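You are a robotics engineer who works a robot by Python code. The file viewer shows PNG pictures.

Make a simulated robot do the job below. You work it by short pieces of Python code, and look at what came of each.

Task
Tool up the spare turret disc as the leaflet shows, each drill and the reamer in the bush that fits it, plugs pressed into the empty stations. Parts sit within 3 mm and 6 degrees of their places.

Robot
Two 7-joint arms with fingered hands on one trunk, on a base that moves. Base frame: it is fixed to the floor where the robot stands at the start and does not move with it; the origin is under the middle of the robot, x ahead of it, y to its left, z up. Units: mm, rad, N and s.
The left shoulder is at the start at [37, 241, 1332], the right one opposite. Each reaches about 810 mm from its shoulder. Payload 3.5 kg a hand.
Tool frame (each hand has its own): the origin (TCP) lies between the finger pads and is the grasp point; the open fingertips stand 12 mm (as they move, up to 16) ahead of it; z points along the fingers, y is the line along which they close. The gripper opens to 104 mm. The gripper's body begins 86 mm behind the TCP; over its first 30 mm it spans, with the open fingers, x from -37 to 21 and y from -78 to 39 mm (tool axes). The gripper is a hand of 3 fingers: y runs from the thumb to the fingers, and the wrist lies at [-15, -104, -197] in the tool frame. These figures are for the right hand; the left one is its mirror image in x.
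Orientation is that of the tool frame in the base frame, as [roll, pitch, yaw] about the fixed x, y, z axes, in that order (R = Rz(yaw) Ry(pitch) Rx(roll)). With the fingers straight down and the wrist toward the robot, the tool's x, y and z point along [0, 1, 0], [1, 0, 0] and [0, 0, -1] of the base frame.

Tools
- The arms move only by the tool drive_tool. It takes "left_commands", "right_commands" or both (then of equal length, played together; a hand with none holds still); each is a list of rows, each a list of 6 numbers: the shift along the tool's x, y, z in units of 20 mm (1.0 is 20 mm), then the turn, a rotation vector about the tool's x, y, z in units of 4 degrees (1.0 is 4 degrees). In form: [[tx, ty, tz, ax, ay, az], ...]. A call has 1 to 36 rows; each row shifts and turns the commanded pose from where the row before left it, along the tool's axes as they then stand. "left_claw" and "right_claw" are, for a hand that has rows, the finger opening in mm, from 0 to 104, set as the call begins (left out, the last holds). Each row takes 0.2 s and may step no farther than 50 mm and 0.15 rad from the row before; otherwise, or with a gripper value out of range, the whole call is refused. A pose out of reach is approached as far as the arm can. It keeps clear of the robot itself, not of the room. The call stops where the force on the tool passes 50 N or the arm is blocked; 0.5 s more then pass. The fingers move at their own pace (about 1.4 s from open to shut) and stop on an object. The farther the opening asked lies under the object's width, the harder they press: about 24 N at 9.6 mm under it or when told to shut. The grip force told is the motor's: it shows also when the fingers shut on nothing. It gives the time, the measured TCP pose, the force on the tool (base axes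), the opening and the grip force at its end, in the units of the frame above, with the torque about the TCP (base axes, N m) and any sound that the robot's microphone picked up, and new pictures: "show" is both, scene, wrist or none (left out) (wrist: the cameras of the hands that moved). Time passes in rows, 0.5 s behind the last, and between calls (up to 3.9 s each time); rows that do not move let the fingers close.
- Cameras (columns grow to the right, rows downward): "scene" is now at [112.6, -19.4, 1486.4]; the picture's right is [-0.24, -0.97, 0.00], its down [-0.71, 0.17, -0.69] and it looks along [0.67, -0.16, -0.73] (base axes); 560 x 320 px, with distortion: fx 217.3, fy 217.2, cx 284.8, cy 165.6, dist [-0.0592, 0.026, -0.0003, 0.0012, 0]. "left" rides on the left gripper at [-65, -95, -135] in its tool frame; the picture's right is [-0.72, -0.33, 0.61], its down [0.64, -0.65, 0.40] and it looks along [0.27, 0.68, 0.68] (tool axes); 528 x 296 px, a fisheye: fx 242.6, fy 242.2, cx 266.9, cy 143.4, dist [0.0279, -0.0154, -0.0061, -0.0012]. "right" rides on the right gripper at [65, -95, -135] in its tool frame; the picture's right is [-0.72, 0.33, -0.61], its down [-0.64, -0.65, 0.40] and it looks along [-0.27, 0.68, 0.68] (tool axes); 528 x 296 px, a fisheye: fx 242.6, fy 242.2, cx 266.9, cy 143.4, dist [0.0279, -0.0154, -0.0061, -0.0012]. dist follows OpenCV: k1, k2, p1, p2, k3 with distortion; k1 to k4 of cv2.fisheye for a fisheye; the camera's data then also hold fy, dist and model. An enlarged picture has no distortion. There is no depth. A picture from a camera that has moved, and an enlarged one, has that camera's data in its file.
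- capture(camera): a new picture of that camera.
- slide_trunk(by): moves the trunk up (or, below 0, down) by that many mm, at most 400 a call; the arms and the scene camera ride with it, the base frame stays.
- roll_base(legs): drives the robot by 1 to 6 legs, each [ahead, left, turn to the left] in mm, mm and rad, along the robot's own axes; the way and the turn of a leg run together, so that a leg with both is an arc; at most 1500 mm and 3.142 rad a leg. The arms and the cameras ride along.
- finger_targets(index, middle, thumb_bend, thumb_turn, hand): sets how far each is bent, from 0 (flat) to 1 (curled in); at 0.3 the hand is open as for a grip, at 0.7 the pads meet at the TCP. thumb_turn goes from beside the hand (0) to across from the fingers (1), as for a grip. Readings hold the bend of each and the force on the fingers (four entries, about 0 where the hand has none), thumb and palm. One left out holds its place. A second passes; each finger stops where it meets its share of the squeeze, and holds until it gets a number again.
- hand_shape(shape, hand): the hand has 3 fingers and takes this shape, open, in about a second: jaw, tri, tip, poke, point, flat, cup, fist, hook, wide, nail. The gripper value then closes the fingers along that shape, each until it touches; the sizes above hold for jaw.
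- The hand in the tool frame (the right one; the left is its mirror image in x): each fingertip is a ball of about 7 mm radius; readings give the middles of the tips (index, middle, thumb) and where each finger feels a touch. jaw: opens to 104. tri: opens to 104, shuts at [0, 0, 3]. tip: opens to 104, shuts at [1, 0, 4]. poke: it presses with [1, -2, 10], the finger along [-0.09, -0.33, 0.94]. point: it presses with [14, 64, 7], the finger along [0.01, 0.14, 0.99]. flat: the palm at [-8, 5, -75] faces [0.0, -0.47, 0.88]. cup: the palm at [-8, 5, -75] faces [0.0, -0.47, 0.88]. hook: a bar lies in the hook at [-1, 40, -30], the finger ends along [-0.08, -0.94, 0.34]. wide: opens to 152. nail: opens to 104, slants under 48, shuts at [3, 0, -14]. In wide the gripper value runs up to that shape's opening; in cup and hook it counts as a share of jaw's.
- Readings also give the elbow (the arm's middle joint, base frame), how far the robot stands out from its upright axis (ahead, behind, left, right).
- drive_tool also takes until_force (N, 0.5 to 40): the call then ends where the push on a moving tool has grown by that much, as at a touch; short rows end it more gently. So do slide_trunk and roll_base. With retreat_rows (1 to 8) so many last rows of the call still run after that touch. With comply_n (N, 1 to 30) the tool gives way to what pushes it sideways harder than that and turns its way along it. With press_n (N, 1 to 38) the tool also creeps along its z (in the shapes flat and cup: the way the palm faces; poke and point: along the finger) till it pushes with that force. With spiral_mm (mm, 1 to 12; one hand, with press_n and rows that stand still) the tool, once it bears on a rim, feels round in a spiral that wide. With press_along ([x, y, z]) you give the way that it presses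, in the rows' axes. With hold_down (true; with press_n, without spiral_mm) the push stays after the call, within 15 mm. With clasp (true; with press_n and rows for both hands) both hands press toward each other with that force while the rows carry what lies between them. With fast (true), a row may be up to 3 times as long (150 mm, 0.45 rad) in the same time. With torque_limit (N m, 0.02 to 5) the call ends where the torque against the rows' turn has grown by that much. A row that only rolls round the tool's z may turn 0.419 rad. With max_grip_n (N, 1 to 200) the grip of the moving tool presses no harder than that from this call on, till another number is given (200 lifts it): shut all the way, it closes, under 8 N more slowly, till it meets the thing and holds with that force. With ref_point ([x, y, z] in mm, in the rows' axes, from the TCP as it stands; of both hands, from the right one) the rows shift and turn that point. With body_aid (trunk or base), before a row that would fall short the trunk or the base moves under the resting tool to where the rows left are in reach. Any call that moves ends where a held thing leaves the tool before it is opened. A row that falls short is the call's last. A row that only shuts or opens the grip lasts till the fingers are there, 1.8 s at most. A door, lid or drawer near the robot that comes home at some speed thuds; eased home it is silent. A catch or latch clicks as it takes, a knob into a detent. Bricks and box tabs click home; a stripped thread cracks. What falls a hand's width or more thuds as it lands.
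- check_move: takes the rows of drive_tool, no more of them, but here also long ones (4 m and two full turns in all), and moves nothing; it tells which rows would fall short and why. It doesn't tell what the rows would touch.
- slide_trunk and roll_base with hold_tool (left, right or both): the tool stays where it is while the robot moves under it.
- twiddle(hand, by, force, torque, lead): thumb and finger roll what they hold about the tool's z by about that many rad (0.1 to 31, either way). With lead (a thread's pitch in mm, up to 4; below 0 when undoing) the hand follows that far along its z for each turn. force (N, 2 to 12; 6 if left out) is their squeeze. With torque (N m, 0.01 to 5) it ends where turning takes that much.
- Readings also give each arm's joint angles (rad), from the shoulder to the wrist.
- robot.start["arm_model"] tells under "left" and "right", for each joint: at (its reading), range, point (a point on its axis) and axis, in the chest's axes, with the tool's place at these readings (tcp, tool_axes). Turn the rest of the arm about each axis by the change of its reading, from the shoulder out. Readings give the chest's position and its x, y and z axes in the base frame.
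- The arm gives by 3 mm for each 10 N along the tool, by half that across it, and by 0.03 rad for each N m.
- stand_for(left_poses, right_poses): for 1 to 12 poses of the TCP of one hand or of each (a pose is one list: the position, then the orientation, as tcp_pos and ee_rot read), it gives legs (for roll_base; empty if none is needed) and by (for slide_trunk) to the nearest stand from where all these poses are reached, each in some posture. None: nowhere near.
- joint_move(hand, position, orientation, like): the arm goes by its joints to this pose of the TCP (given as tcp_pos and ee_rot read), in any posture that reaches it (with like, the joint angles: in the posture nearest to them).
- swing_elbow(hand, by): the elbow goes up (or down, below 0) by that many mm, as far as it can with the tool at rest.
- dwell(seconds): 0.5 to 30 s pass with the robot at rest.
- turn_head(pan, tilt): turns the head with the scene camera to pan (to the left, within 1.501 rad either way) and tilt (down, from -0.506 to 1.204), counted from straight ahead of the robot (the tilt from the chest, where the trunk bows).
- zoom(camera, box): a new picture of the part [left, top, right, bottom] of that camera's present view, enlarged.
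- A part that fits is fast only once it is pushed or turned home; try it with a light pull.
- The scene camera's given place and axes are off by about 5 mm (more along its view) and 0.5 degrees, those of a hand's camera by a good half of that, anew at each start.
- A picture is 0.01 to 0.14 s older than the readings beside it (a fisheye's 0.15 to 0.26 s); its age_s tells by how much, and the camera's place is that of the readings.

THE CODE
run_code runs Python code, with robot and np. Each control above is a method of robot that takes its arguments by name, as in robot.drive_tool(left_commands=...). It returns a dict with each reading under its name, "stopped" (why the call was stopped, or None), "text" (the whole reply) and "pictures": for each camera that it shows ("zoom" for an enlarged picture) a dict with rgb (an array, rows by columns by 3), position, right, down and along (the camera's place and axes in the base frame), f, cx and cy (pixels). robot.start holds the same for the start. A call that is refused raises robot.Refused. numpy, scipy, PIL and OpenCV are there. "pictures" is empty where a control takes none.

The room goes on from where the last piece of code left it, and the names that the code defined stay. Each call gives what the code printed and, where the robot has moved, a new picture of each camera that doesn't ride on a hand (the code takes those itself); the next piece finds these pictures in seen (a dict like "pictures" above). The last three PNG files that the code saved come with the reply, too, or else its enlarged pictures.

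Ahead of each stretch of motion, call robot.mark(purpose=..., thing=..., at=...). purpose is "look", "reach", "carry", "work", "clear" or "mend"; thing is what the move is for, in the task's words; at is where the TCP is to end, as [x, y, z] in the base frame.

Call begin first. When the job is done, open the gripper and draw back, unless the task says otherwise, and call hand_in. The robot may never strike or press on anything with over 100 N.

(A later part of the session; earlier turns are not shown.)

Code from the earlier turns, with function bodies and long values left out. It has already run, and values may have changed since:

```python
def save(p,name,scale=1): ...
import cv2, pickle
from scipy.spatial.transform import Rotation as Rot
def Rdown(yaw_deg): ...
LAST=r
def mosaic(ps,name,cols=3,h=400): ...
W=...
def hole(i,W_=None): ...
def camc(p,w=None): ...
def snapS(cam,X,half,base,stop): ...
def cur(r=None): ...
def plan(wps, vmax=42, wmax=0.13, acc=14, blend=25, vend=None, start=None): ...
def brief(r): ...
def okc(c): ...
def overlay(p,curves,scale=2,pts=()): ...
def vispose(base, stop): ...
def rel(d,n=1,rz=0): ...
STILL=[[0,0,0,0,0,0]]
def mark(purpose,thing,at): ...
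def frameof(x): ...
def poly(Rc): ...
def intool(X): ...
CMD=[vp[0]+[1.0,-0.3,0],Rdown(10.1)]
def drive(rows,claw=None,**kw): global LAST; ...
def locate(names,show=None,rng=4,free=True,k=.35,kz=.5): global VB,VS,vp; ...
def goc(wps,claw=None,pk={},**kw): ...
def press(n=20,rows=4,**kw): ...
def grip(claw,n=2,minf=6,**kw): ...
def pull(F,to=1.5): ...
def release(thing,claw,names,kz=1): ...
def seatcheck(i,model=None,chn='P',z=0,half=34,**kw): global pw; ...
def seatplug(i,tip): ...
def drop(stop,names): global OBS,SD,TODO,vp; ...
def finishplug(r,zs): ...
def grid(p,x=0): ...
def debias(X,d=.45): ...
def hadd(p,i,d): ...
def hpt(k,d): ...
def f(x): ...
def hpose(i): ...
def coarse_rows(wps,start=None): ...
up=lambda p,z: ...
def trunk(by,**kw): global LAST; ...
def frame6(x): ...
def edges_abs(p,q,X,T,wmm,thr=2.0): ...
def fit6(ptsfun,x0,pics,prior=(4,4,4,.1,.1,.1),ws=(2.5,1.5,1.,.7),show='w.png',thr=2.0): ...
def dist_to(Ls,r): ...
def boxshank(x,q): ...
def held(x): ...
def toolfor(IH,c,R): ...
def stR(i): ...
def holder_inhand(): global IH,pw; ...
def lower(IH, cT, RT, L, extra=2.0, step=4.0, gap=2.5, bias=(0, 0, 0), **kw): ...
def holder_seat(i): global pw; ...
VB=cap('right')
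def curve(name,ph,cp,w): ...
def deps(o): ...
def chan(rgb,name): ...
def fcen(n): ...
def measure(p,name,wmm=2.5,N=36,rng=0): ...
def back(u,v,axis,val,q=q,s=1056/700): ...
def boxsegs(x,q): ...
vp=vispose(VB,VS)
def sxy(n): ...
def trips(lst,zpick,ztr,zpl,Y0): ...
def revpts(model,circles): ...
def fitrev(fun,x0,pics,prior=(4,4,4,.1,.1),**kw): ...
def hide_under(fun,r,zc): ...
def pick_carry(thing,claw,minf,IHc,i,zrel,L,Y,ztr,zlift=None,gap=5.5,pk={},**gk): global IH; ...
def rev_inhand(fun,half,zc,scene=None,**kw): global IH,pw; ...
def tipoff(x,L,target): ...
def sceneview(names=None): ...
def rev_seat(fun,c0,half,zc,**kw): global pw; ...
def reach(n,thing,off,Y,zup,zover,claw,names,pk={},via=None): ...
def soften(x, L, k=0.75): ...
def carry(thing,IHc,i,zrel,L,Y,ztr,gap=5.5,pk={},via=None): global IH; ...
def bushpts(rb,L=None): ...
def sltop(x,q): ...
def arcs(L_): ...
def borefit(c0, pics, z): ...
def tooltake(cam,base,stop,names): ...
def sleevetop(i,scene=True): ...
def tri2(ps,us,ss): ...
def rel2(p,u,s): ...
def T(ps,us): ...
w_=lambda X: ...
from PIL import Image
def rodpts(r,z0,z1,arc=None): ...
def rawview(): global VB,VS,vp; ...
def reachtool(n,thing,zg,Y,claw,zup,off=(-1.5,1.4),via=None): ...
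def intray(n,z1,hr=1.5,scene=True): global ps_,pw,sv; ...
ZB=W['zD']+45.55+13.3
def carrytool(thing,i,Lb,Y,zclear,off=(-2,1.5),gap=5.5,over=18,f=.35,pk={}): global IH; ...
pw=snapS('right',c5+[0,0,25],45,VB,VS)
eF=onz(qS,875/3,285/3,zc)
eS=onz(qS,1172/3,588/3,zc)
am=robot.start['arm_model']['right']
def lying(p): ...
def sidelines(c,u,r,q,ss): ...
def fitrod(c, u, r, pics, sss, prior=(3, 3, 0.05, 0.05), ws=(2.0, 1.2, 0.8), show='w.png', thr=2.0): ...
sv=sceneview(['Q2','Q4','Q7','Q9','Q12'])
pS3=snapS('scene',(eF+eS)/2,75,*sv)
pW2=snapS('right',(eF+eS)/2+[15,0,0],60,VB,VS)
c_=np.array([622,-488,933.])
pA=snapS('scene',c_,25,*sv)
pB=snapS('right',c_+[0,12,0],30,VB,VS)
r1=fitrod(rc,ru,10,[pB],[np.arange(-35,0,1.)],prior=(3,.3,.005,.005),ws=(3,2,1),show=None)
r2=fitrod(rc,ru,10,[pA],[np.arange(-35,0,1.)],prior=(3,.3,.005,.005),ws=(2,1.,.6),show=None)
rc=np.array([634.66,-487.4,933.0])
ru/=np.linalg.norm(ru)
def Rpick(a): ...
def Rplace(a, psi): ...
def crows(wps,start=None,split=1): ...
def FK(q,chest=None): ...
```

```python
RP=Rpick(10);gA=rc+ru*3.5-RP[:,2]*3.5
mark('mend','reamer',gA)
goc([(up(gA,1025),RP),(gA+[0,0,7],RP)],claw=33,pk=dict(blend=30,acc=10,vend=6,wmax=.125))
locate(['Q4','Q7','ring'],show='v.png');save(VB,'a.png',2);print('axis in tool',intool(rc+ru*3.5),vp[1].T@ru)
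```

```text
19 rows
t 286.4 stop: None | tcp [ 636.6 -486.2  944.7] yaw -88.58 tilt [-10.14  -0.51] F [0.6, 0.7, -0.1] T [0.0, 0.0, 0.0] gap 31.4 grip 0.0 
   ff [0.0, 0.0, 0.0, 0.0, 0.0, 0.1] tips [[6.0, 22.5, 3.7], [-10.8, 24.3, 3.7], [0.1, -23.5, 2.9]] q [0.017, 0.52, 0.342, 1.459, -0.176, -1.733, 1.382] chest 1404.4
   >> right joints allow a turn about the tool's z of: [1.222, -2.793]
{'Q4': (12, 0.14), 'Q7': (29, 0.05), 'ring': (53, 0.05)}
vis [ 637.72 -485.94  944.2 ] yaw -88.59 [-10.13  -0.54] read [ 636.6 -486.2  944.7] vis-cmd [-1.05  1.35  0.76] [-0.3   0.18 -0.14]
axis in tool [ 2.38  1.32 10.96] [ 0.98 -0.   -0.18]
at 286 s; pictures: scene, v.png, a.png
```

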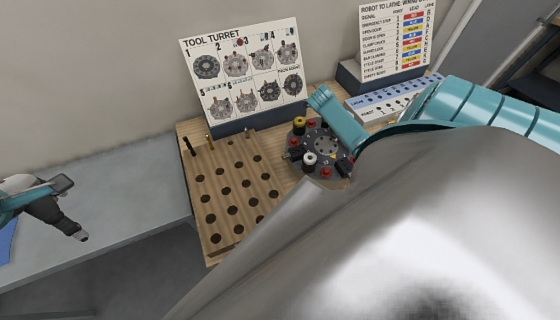

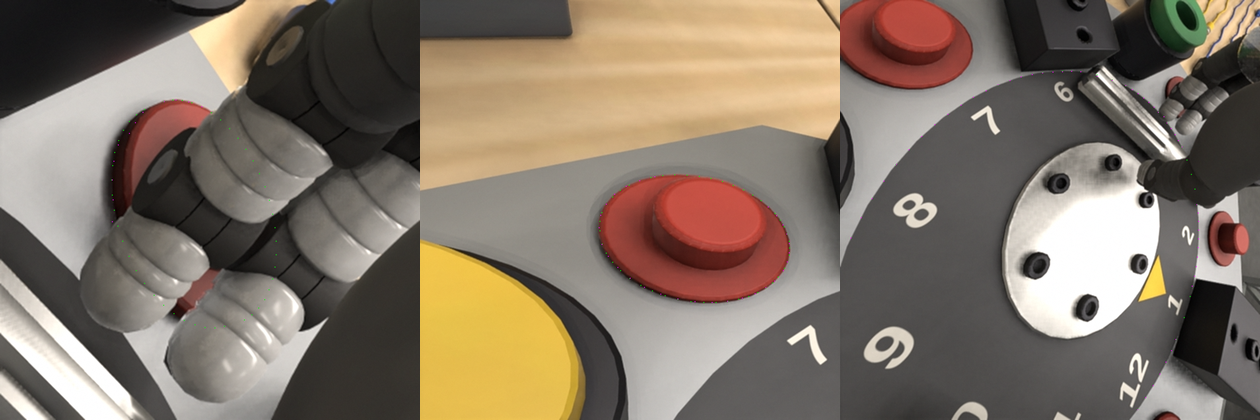

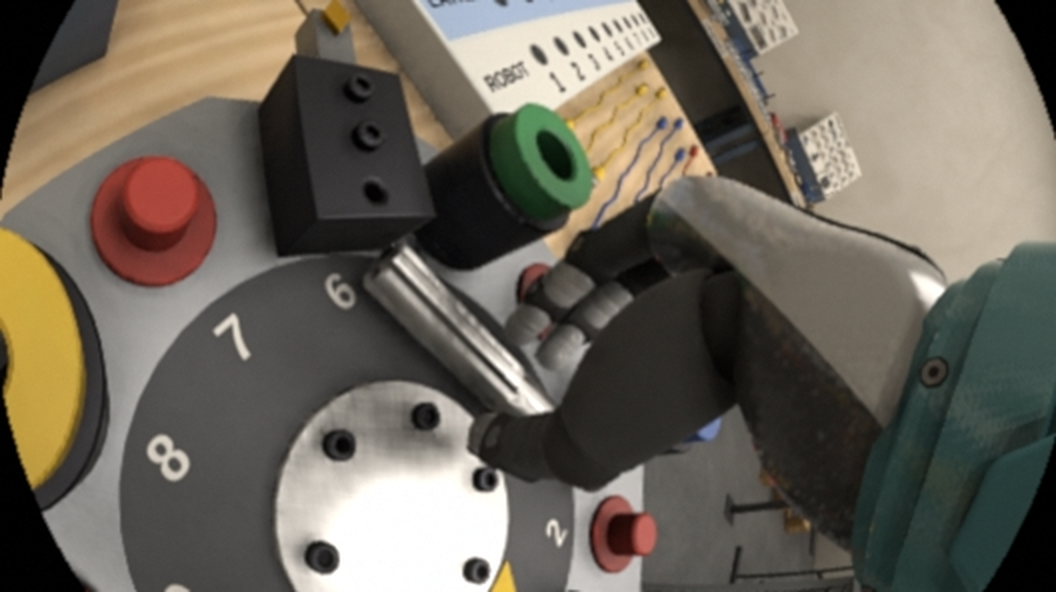

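```python
pB=snapS('right',rc+ru*30,45,VB,VS)
r1=fitrod(rc,ru,9.8,[pB],[np.arange(-5,62,1.5)],prior=(3,.2,.03,.003),ws=(2.5,1.5,.8));print(intool(r1[0]+r1[1]*3.5),vp[1].T@r1[1])
```

```text
rod [ 634.64 -486.79  934.3 ] [ 1.    0.02 -0.  ] sd [0.36 0.47] [0.19 0.17] n [90] med 0.02
[2.15 0.72 9.68] [ 0.98  0.   -0.18]
at 286 s; pictures: w.png
```

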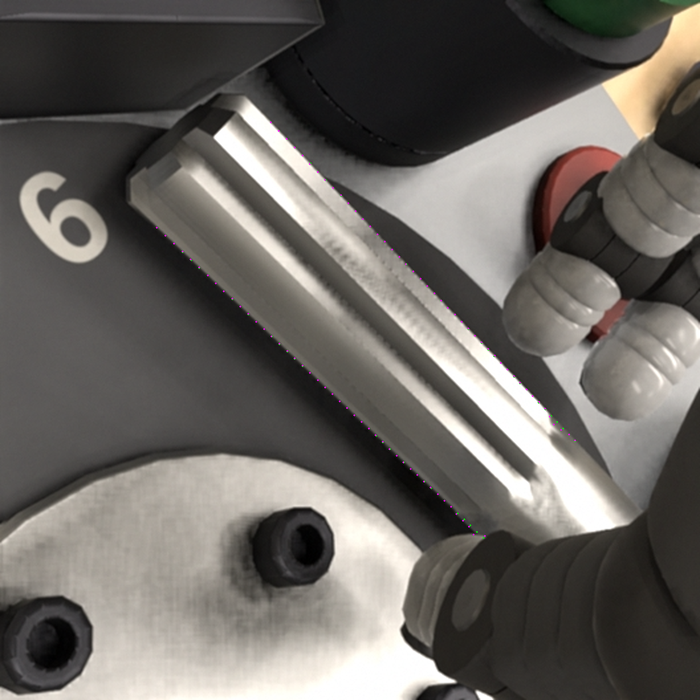

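```python
d=vp[1].T@np.array([0,0,-8.])+[0,1.2,0]
r=drive(rel(d,3)+STILL*2,until_force=4)
locate(['Q7','ring'],kz=.5,free=False);print('axis in tool',intool(rc+ru*3.5))
```

```text
t 287.8 stop: stopped in row 4 (right hand): the force on the tool changed by as much as was asked; the commanded pose now lies on the row's line, as far along as the tool got | tcp [ 637.6 -487.3  937.9] yaw -88.58 tilt [-10.14  -0.51] F [-0.6, -0.5, 1.0] T [0.07, 0.0, 0.0] gap 31.8 grip 0.1 
   ff [0.0, 0.0, 0.1, 0.0, 0.4, 0.0] tips [[6.0, 22.5, 3.7], [-10.8, 24.3, 3.7], [0.1, -23.5, 2.9]] q [0.021, 0.518, 0.34, 1.433, -0.18, -1.71, 1.388] chest 1404.4
   >> right joints allow a turn about the tool's z of: [1.047, -2.793]
   >> stopped in row 4 (right hand): the force on the tool changed by as much as was asked; the commanded pose now lies on the row's line, as far along as the tool got
{'Q7': (29, 0.06), 'ring': (51, 0.09)}
vis [ 638.3  -487.92  939.3 ] yaw -88.55 [-9.95 -0.52] read [ 637.6 -487.3  937.9] vis-cmd [-0.15  0.06  3.48] [-0.23 -0.03 -0.07]
axis in tool [ 0.97 -0.65  6.23]
at 288 s; pictures: scene, 920_zoom.png, 921_zoom.png
```

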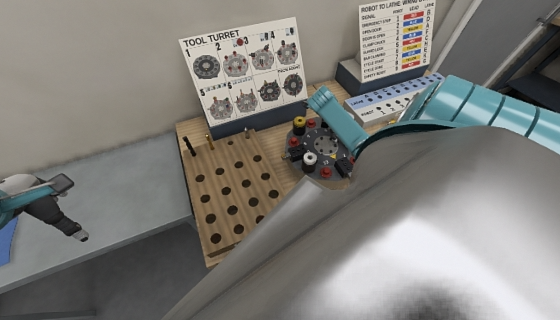

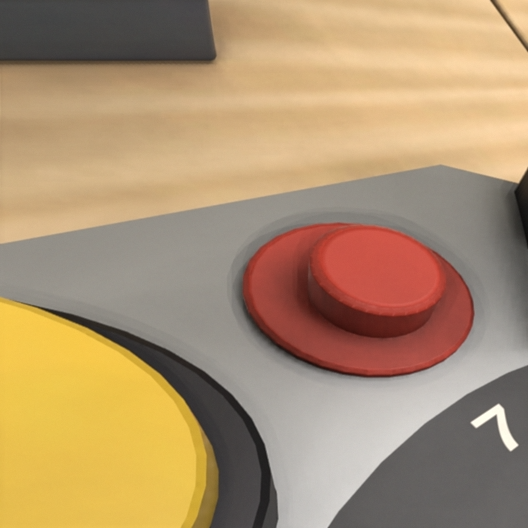

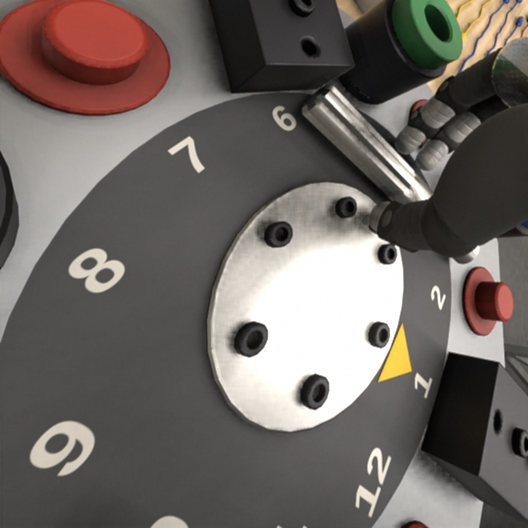

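```python
CMD[0]=vp[0].copy();CMD[1]=vp[1].copy()
ax0=np.array([638.3,-487.6,933.0]);ru=np.array([1,.023,0]);ru/=np.linalg.norm(ru)
RP=Rot.from_rotvec(ru*np.radians(8)).as_matrix()@Rpick(10)
print('tips z',[round((ax0+RP@(np.array(t)-[0,0,4.3]))[2],1) for t in ([6,19.5,3.7],[-11,19.5,3.7],[0,-19.5,2.9],[0,-15,2.9])])
gA=ax0-RP@[0,0,4.3]
r=goc([(gA,RP)],claw=25,pk=dict(vmax=4,wmax=.04,acc=2),until_force=6)
locate(['Q7','ring'],free=False);print('axis in tool',intool(ax0),vp[1].T@ru)
pB=snapS('right',ax0+ru*20,45,VB,VS);save(pB,'a.png',1.5)
```

```text
tips z [np.float64(929.8), np.float64(932.8), np.float64(937.1), np.float64(936.5)]
7 rows
t 289.7 stop: None | tcp [ 638.5 -489.3  936.7] yaw -88.71 tilt [-10.41   7.38] F [-1.0, -1.2, 4.6] T [-0.02, -0.01, 0.01] gap 20.1 grip 0.5 
   ff [5.3, 0.0, 0.1, 0.1, 0.2, 0.0] tips [[6.2, 14.8, 4.2], [-10.4, 18.2, 4.0], [0.3, -17.8, 3.4]] q [0.038, 0.536, 0.422, 1.396, -0.058, -1.702, 1.297] chest 1405.3
   >> right joints allow a turn about the tool's z of: [1.047, -2.443]
{'Q7': (36, 0.04), 'ring': (52, 0.05)}
vis [ 639.02 -489.27  938.76] yaw -88.66 [-10.36   7.25] read [ 638.5 -489.3  936.7] vis-cmd [-0.04 -1.09  1.56] [-0.37  0.23  0.06]
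axis in tool [ 0.38 -0.9   5.96] [ 0.98  0.   -0.18]
at 290 s; pictures: scene, a.png
```

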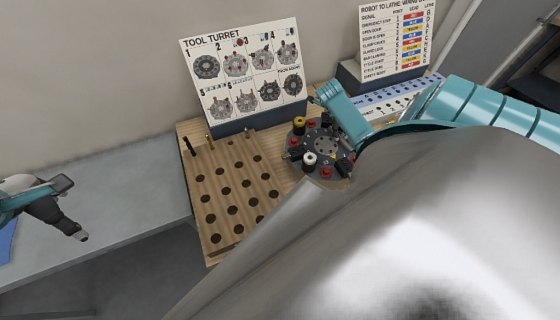

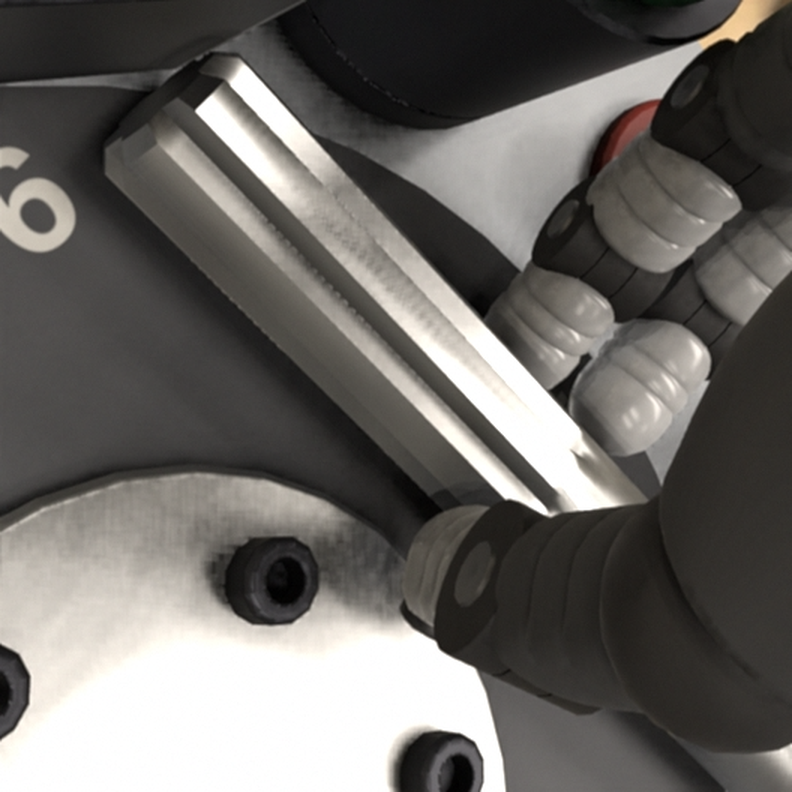

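```python
r=drive(STILL*4,claw=0);print(r['right_touch'])
locate(['Q7','ring'],free=False)
pB=snapS('right',ax0+ru*25,45,VB,VS)
r1=fitrod(ax0,ru,9.9,[pB],[np.arange(10,58,1.5)],prior=(3,.5,.03,.01),ws=(2.5,1.5,.8));print(intool(r1[0]),vp[1].T@r1[1])
```

```text
t 290.9 stop: None | tcp [ 639.  -489.4  938.3] yaw -88.62 tilt [-10.48   7.41] F [-0.4, -0.1, 3.5] T [-0.03, -0.03, 0.04] gap 17.2 grip 23.4 
   ff [13.8, 5.2, 0.0, 0.0, 18.8, 0.1] tips [[4.7, 13.4, 3.0], [-10.3, 13.7, 3.1], [0.4, -13.9, 2.0]] q [0.038, 0.536, 0.422, 1.396, -0.056, -1.7, 1.297] chest 1405.3
   >> right joints allow a turn about the tool's z of: [1.047, -2.443]
[[4.2, 10.4, 4.4], [-10.5, 8.9, 2.7], [0.4, -9.9, 3.3]]
{'Q7': (36, 0.05), 'ring': (51, 0.06)}
vis [ 639.62 -488.89  938.43] yaw -88.58 [-10.36   7.35] read [ 639.  -489.4  938.3] vis-cmd [ 0.56 -0.71  1.24] [-0.26  0.22  0.14]
rod [ 638.32 -488.66  933.27] [1.   0.01 0.  ] sd [0.4  0.66] [0.39 0.59] n [64] med 0.02
[-0.36  0.44  5.3 ] [ 0.98  0.01 -0.18]
at 291 s; pictures: scene, w.png
```

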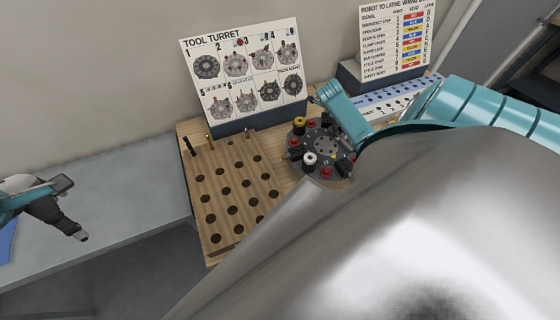

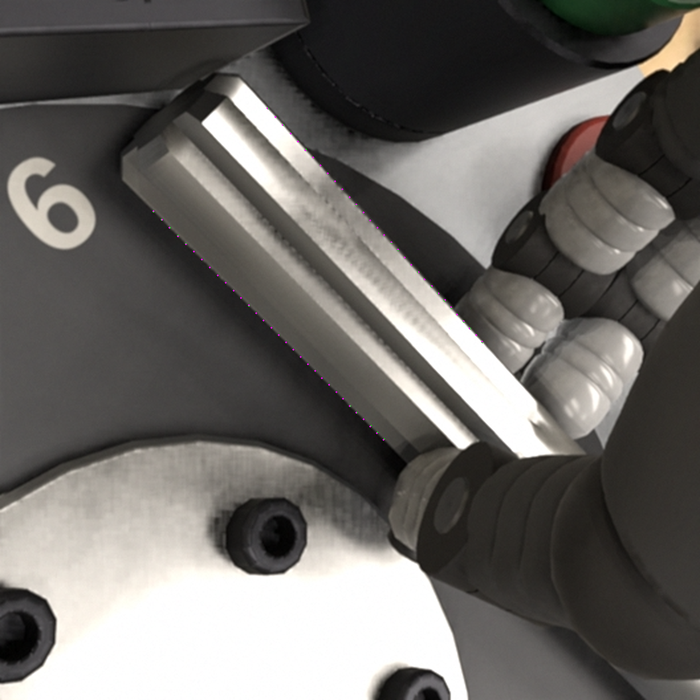

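```python
CMD[0]=vp[0]-[0,0,1.];CMD[1]=vp[1].copy()
def inh(ss=np.arange(10,58,1.5),show='w.png'):
    global pB
    c=vp[0]+vp[1]@RH[0];u=vp[1]@RH[1];pB=snapS('right',c+u*25,45,VB,VS)
    r_=fitrod(c,u,9.9,[pB],[ss],prior=(2,2,.03,.03),ws=(2.5,1.5,.8),show=show);out=(intool(r_[0]),vp[1].T@r_[1]);print('in hand',out[0],np.round(out[1],4));return out
RH=(intool(r1[0]),vp[1].T@r1[1])
mark('mend','reamer',CMD[0]+[0,0,7])
r=drive(rel(vp[1].T@np.array([0,.7,7.]),2)+STILL*2);print(r['right_touch'])
if not r['stopped']:
    rawview();a1=inh(show=None);I1=pB
    r=robot.dwell(seconds=2);LAST=r;brief(r);print(r['right_touch'])
    rawview();a2=inh()
```

```text
t 291.7 stop: None | tcp [ 638.4 -486.7  940.7] yaw -88.64 tilt [-10.54   7.52] F [0.1, -0.6, -3.8] T [-0.01, -0.01, 0.01] gap 16.3 grip 23.7 
   ff [13.2, 4.4, 0.1, 0.0, 16.5, 0.1] tips [[4.7, 13.4, 3.0], [-10.3, 13.7, 3.1], [0.4, -13.9, 2.0]] q [0.035, 0.536, 0.426, 1.417, -0.054, -1.719, 1.293] chest 1404.4
   >> right joints allow a turn about the tool's z of: [1.047, -2.443]
[[4.8, 9.2, 4.2], [-10.1, 9.9, 4.8], [1.1, -9.2, 3.0]]
pose [ 638.51 -486.95  942.07] cmd [ 639.62 -488.19  944.43]
rod [ 637.2  -486.15  937.12] [ 1.   -0.02  0.02] sd [0.68 1.14] [1.12 1.87] n [64] med 0.01
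in hand [-0.37 -0.16  5.17] [ 0.98  0.04 -0.2 ]
t 293.7 stop: None | tcp [ 638.7 -486.8  940.8] yaw -88.64 tilt [-10.54   7.52] F [0.8, 0.3, -2.7] T [0.0, 0.0, 0.01] gap 16.3 grip 24.0 
   ff [13.1, 4.3, 0.0, 0.1, 16.5, 0.1] tips [[4.7, 13.4, 3.0], [-10.3, 13.7, 3.1], [0.4, -13.9, 2.0]] q [0.035, 0.536, 0.426, 1.417, -0.054, -1.719, 1.293] chest 1404.4
[[4.5, 10.2, 3.8], [-10.0, 9.5, 4.7], [-0.7, -9.3, 3.5]]
pose [ 638.77 -487.05  942.29] cmd [ 639.62 -488.19  944.43]
rod [ 637.46 -486.36  937.11] [ 1.   -0.02  0.03] sd [0.66 1.1 ] [1.12 1.87] n [64] med 0.01
in hand [-0.34 -0.01  5.38] [ 0.98  0.04 -0.21]
at 294 s; pictures: scene, w.png
```

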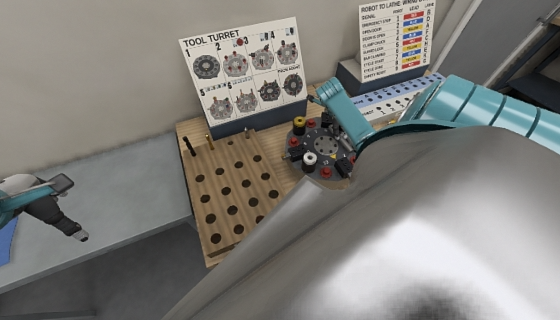

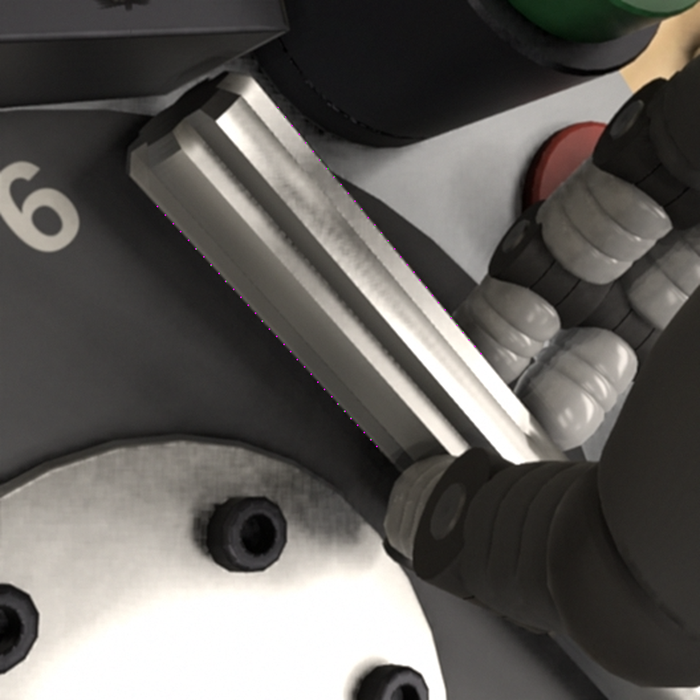

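```python
np.set_printoptions(precision=3)
print(a1,a2)
def intoolimg(p,base_pose,like,like_pose):
    # resample p so that it shows the same tool-frame rays as 'like'
    q=camc(p);ql=camc(like);h,w=like['rgb'].shape[:2];uu,vv=np.meshgrid(np.arange(w),np.arange(h))
    d=((uu-ql['cx'])/ql['f'])[...,None]*ql['right']+((vv-ql['cy'])/ql['f'])[...,None]*ql['down']+ql['along'];d=d@like_pose[1]@base_pose[1].T
    m=np.stack([d@q['right'],d@q['down']],-1)/(d@q['along'])[...,None]*q['f']+[q['cx'],q['cy']]
    return cv2.remap(p['rgb'],m[...,0].astype(np.float32),m[...,1].astype(np.float32),1)
vp1=vispose(I1['base'],I1['stop']) if 'base' in I1 else vp
A=intoolimg(I1,vp1,pB,vp).astype(float);B=pB['rgb'].astype(float)
Image.fromarray(np.clip(128+3*(A-B),0,255).astype(np.uint8)).save('a.png');print(I1.keys())
```

```text
(array([-0.374, -0.155,  5.167]), array([ 0.978,  0.044, -0.202])) (array([-0.337, -0.014,  5.379]), array([ 0.976,  0.043, -0.213]))
dict_keys(['position', 'right', 'down', 'along', 'f', 'cx', 'cy', 'age_s', 'rgb', 'cam', 'stop'])
at 294 s; pictures: a.png
```

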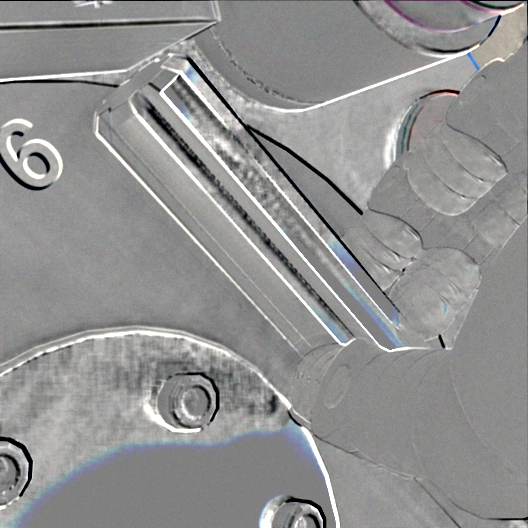

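```python
RH=(a2[0].copy(),np.array([.978,.04,-.205]));RH[1][:]/=np.linalg.norm(RH[1])
def Rup(ut,psi):
    # tool frame that stands the held axis ut upright, fingers heading psi
    zt=np.array([0,0,1.]);h=zt-ut*(ut@zt);h/=np.linalg.norm(h);A=np.c_[ut,h,np.cross(ut,h)]
    hw=np.array([np.cos(np.radians(psi)),np.sin(np.radians(psi)),0]);B=np.c_[zt,hw,np.cross(zt,hw)];return B@A.T
RU=Rup(RH[1],38);LB=71.
CMD[0]=vp[0]+[0,0,.8];CMD[1]=vp[1].copy()
hv=np.r_[690.55,-537.15,ZB+6.5+LB]-RU@RH[0]
wps=[(up(CMD[0]+[-3,3,0],1030),CMD[1].copy()),(hv+[0,0,18],RU),(hv,RU)]
rows=plan(wps,vmax=26,wmax=.105,acc=7,vend=5,blend=22,start=(CMD[0].copy(),CMD[1].copy()))+STILL*2
# lowest point of the shank on the way
p_,R_=CMD[0].copy(),CMD[1].copy();low=[]
for r_ in rows:
    p_=p_+R_@(np.array(r_[:3])*20);R_=R_@Rot.from_rotvec(np.radians(np.array(r_[3:])*4)).as_matrix();u=R_@RH[1];e=p_+R_@RH[0]-u*LB;low.append(np.r_[e[:2],e[2]-10*np.hypot(*u[:2])])
print(len(rows));print(np.round(low))
c=robot.check_move(right_commands=crows(wps+[(hv-[0,0,52],RU)]));print(c['text'][:300])
```

```text
25
[[ 566. -485.  933.]
 [ 566. -484.  947.]
 [ 565. -484.  968.]
 [ 564. -483.  994.]
 [ 565. -484. 1009.]
 [ 569. -489. 1008.]
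 [ 574. -494. 1005.]
 [ 580. -499. 1002.]
 [ 587. -504.  999.]
 [ 594. -508.  996.]
 [ 602. -512.  994.]
 [ 610. -516.  993.]
 [ 619. -519.  992.]
 [ 628. -523.  992.]
 [ 637. -526.  992.]
 [ 647. -528.  993.]
 [ 657. -531.  995.]
 [ 668. -533.  998.]
 [ 678. -535. 1001.]
 [ 686. -536. 1004.]
 [ 690. -537. 1002.]
 [ 691. -537.  993.]
 [ 691. -537.  988.]
 [ 691. -537.  988.]
 [ 691. -537.  988.]]
every row is in reach
right fingertips at the last pose, as now bent (base frame): [[698.0, -550.0, 1012.0], [696.0, -552.0, 996.0], [680.0, -529.0, 1006.0]]
at 294 s; pictures: scene
```

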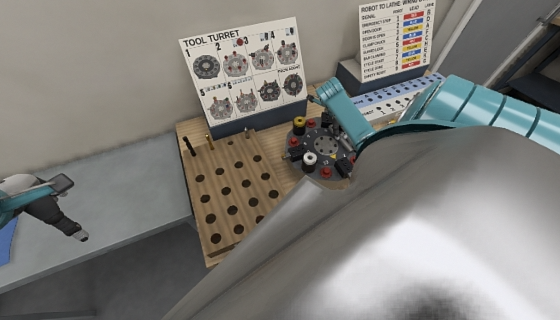

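```python
mark('carry','reamer',hv-[0,0,52])
wps=[(up(CMD[0]+[-3,3,0],1032),CMD[1].copy()),(hv+[0,0,19],RU),(hv+[0,0,13],RU)]
r=goc(wps,pk=dict(vmax=26,wmax=.105,acc=7,vend=5,blend=22));print(r.get('right_touch'))
rawview();save(VB,'a.png',2)
sv=sceneview(['Q7','Q9','Q12']);c5=np.r_[690.55,-537.15,ZB]
ps_=snapS('scene',c5+[0,0,70],95,*sv);save(ps_,'b.png',3)
```

```text
25 rows
t 298.8 stop: None | tcp [ 686.3 -542.3 1072.1] yaw -51.73 tilt [44.302 34.436] F [-0.8, -0.5, -3.3] T [-0.02, 0.03, -0.01] gap 15.7 grip 24.2 
   ff [13.5, 4.6, 0.1, 0.0, 17.9, 0.0] tips [[4.7, 13.4, 3.0], [-10.3, 13.7, 3.1], [-0.4, -14.3, 1.1]] q [-0.098, 0.344, 1.292, 1.239, 1.634, -0.991, -0.099] chest 1404.1
   >> right joints allow a turn about the tool's z of: [2.094, -0.698]
[[5.0, 10.2, 4.6], [-9.8, 9.1, 5.6], [0.0, -8.9, 2.7]]
pose [ 685.037 -543.053 1072.367] cmd [ 686.456 -540.349 1073.506]
{'Q7': (25, 0.04), 'Q9': (23, 0.05), 'Q12': (29, 0.05)}
at 299 s; pictures: scene, a.png, b.png
```

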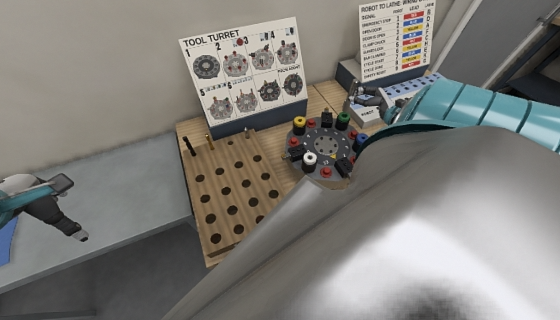

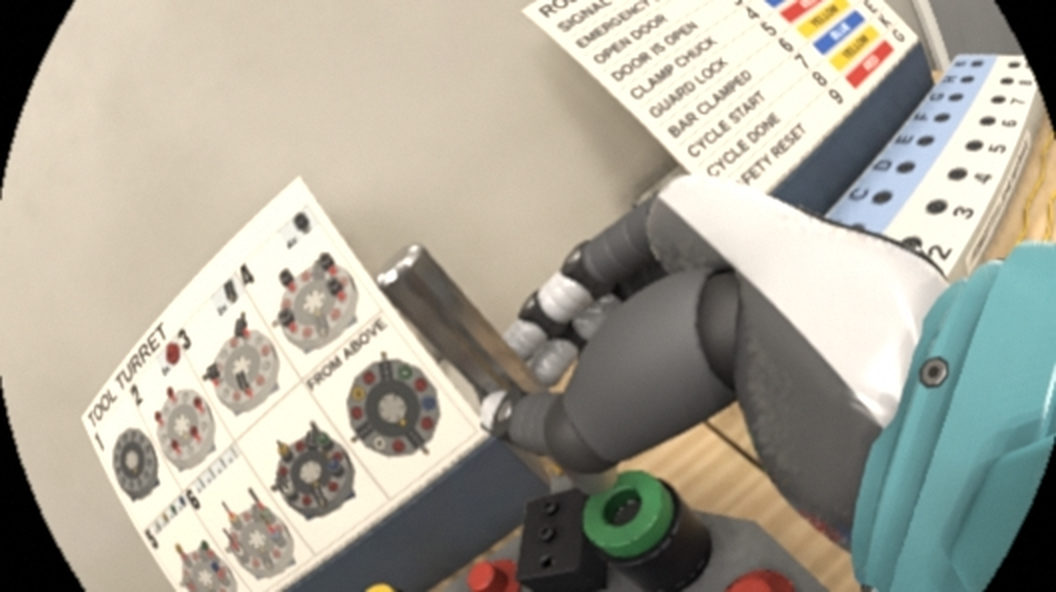

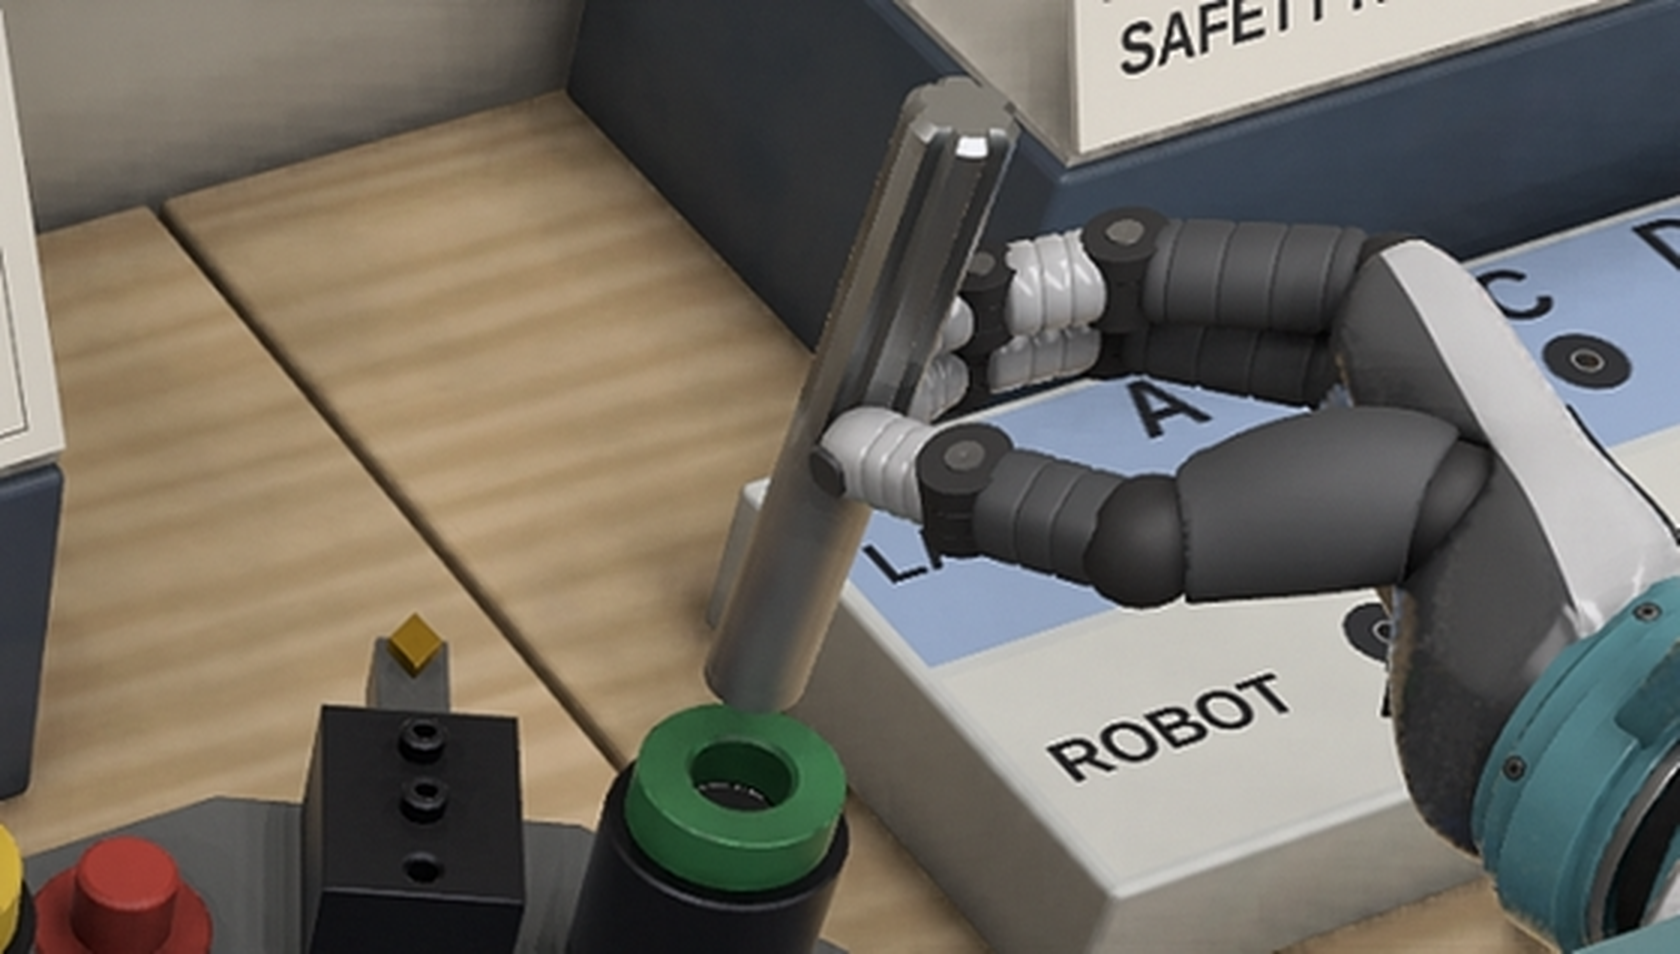

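```python
def borepts(rb): # origin at the top face of a seated bush
    return arcs([(rb,-1.3,115,245),(rb+1.15,0,-60,60),(20.2,0,120,240),(21,-12.4,-50,50)])
def aimview(c,rb,pic,stop,show='s.png',prior=(3,3,3)):
    xx=fitrev(borepts(rb),np.r_[c,0,0],[pic],prior=tuple(prior)+(1e-3,1e-3),ws=(3,2,1,.6),show=show);return xx[:3]-c
pg=snapS('right',c5,30,VB,VS);dW=aimview(c5,10.2,pg,VS,'s.png');print(dW)
pgs=snapS('scene',c5,30,*sv);dS=aimview(c5,10.2,pgs,sv[1],'t.png',prior=(.5,.5,.5));print(dS)
```

```text
fit [ 688.283 -537.876  982.636] tilt,yaw [ 0.001 -0.003 -0.   ] sd [0.419 0.089 0.503] [0.057 0.058 0.006] n [80] med 0.03
[-2.267 -0.726  1.063]
fit [ 690.485 -537.095  982.581] tilt,yaw [-0.013 -0.008 -0.   ] sd [0.34  0.405 0.459] [0.077 0.063 0.006] n [93] med 0.05
[-0.065  0.055  1.009]
at 299 s; pictures: s.png, t.png
```

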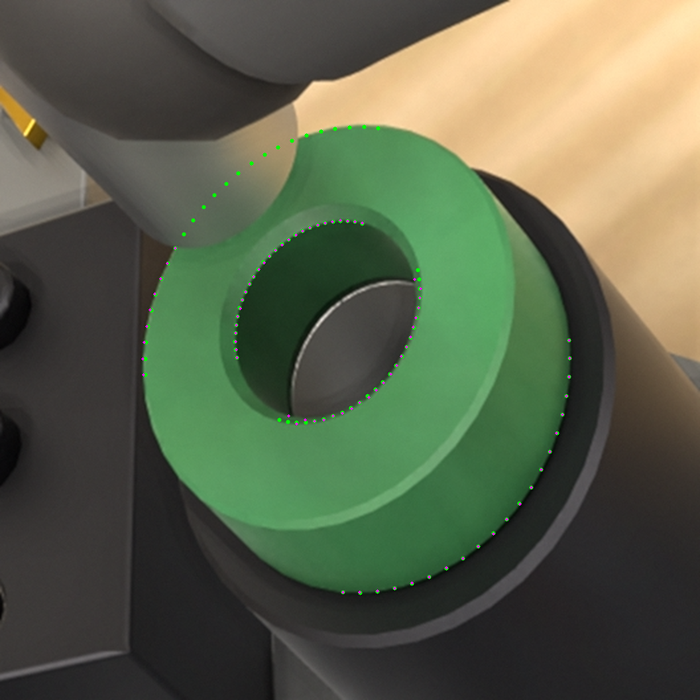

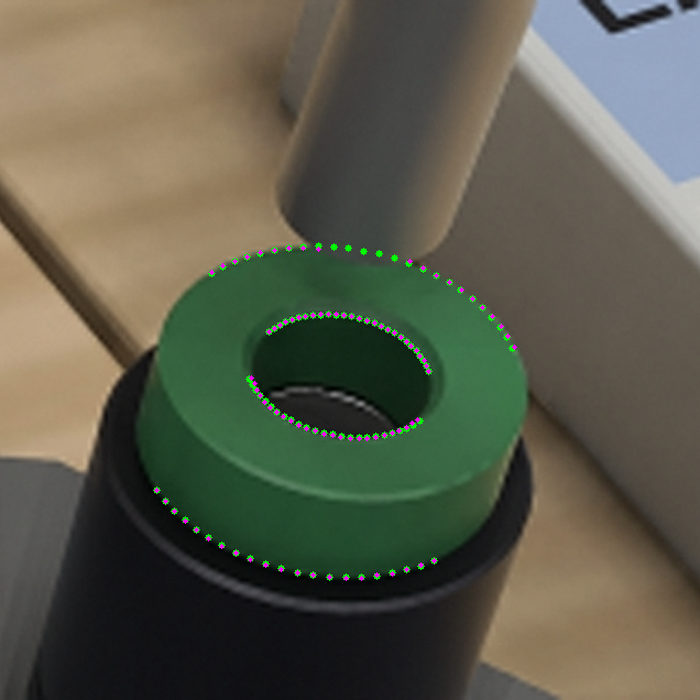

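```python
def shiftview(pic,stop,d):
    q0=camc(pic)['position'].copy();J=[]
    for i in range(3):
        W['%s_%d'%(stop,i)]+=1;J.append(camc(pic)['position']-q0);W['%s_%d'%(stop,i)]-=1
    s=np.linalg.solve(np.array(J).T,d)
    for i in range(3): W['%s_%d'%(stop,i)]+=s[i]
cB=c5+dS;ZB=cB[2]
shiftview(pg,VS,dS-dW);vp=vispose(VB,VS);print('vis',vp[0],'cmd',CMD[0],'read',cur()[0])
def rodnow(r,lo,hi,sW,sS,half=None,show='w.png',prior=(3,3,.05,.05),ws=(3,2,1.2,.8)):
    global pw,ps_
    c=vp[0]+vp[1]@RH[0];u=vp[1]@RH[1];m=c+u*(lo+hi)/2;h=half or (hi-lo)/2+5
    pw=snapS('right',m,h,VB,VS);ps_=snapS('scene',m,h*.9,*sv)
    return fitrod(c,u,r,[pw,ps_],[sW,sS],prior=prior,ws=ws,show=show)
c_,u_=rodnow(9.9,-71,63,np.r_[np.arange(-69,-60,.7),np.arange(12,56,1.5)],np.r_[np.arange(-68,-15,1.5),np.arange(12,56,2.)])
print('tilt',np.degrees(u_[:2]),'tip',c_-u_*71-cB,'in hand',intool(c_),vp[1].T@u_)
```

```text
vis [ 687.239 -542.273 1072.313] cmd [ 686.456 -540.349 1073.506] read [ 686.3 -542.3 1072.1]
rod [ 692.143 -538.556 1070.895] [-0.066  0.019  0.998] sd [0.142 0.138] [0.213 0.219] n [60, 107] med 0.1
tilt [-3.766  1.093] tip [ 6.325 -2.816 17.48 ] in hand [-0.144  0.05   6.313] [ 0.97  -0.019 -0.242]
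at 299 s; pictures: w.png
```

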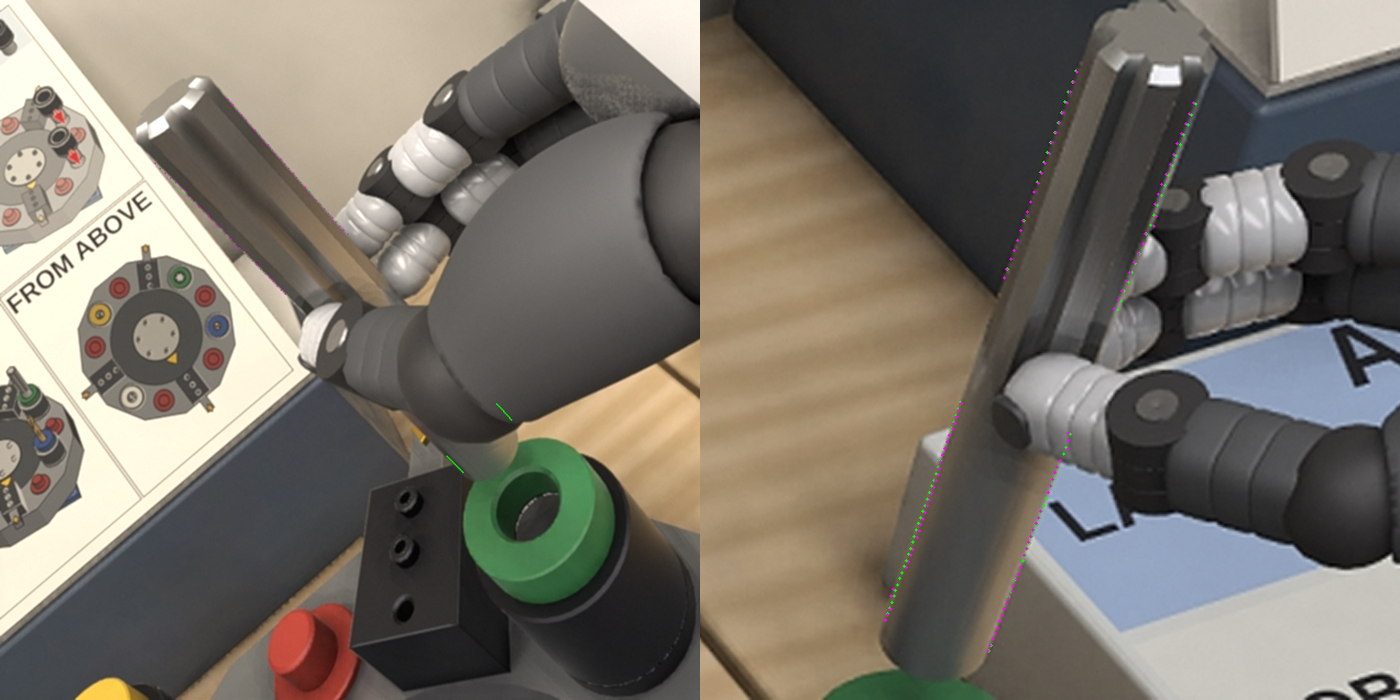

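```python
def tipfit(c,u,r,LB,z1=14,show='w.png',ws=(3,2,1.2,.7),pz=5):
    t=c-u*LB;a=snapS('right',t+u*3,26,VB,VS);b=snapS('scene',t+u*6,26,*sv)
    x0=np.r_[t,-np.arcsin(u[1]),np.arcsin(u[0])]
    assert np.linalg.norm(frameof(x0)[1][:,2]-u)<.01
    return fitrev(rodpts(r,1.5,z1,[(r-.1,.7,84)]),x0,[a,b],prior=(1,1,pz,.004,.004),ws=ws,show=show)
xt=tipfit(c_,u_,9.9,75);print(xt[:3]-cB,(c_-xt[:3])@u_, 'off axis',xt[:3]-(c_-u_*((c_-xt[:3])@u_)))
```

```text
fit [ 696.912 -539.565  995.075] tilt,yaw [-1.105 -3.768 -0.   ] sd [0.211 0.147 0.363] [0.233 0.229 0.006] n [14, 20] med 0.17
[ 6.427 -2.471 12.493] 75.97544101963737 off axis [-0.224  0.441 -0.023]
at 299 s; pictures: w.png
```

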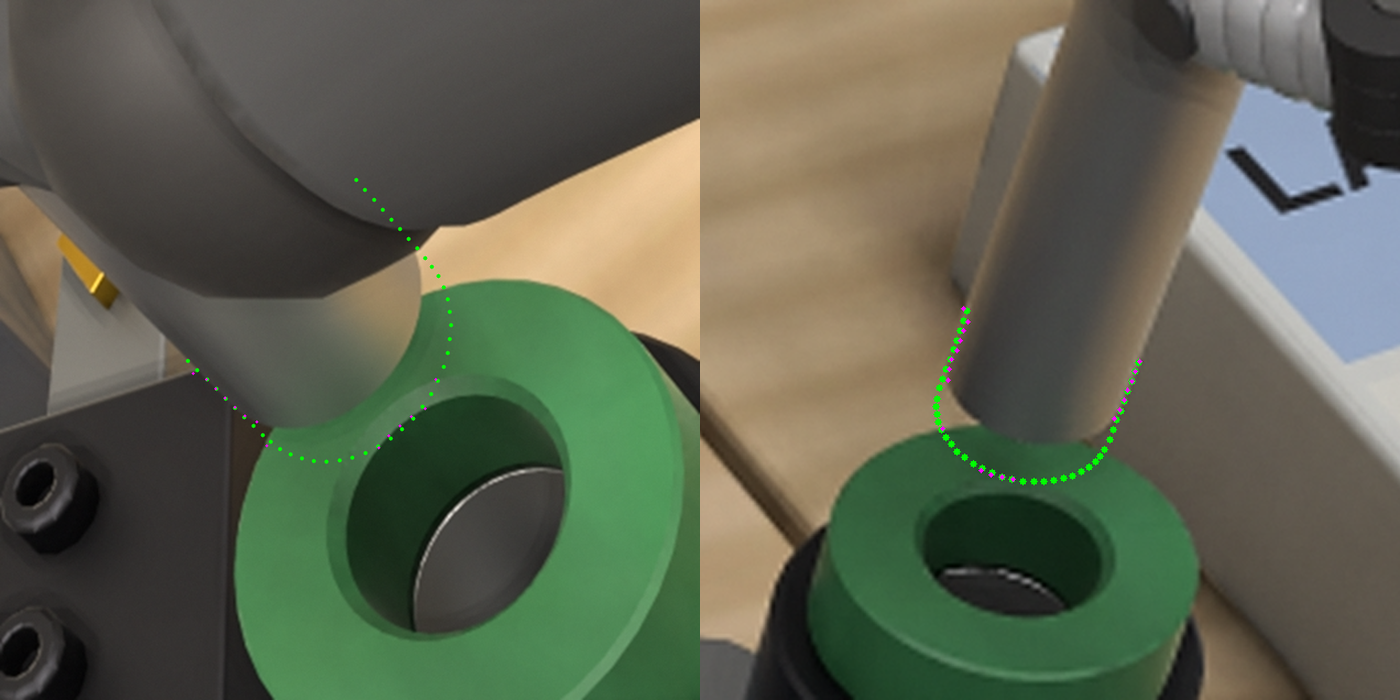

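```python
xt=tipfit(c_,u_,9.8,69.5,ws=(1.6,1.2,.8,.6));print(xt[:3]-cB,(c_-xt[:3])@u_, 'off axis',xt[:3]-(c_-u_*((c_-xt[:3])@u_)))
```

```text
fit [ 696.382 -539.314 1000.845] tilt,yaw [-1.086 -3.77   0.   ] sd [0.143 0.117 0.21 ] [0.229 0.227 0.006] n [10, 40] med 0.05
[ 5.897 -2.22  18.264] 70.17891074976913 off axis [-0.373  0.581 -0.036]
at 299 s; pictures: w.png
```

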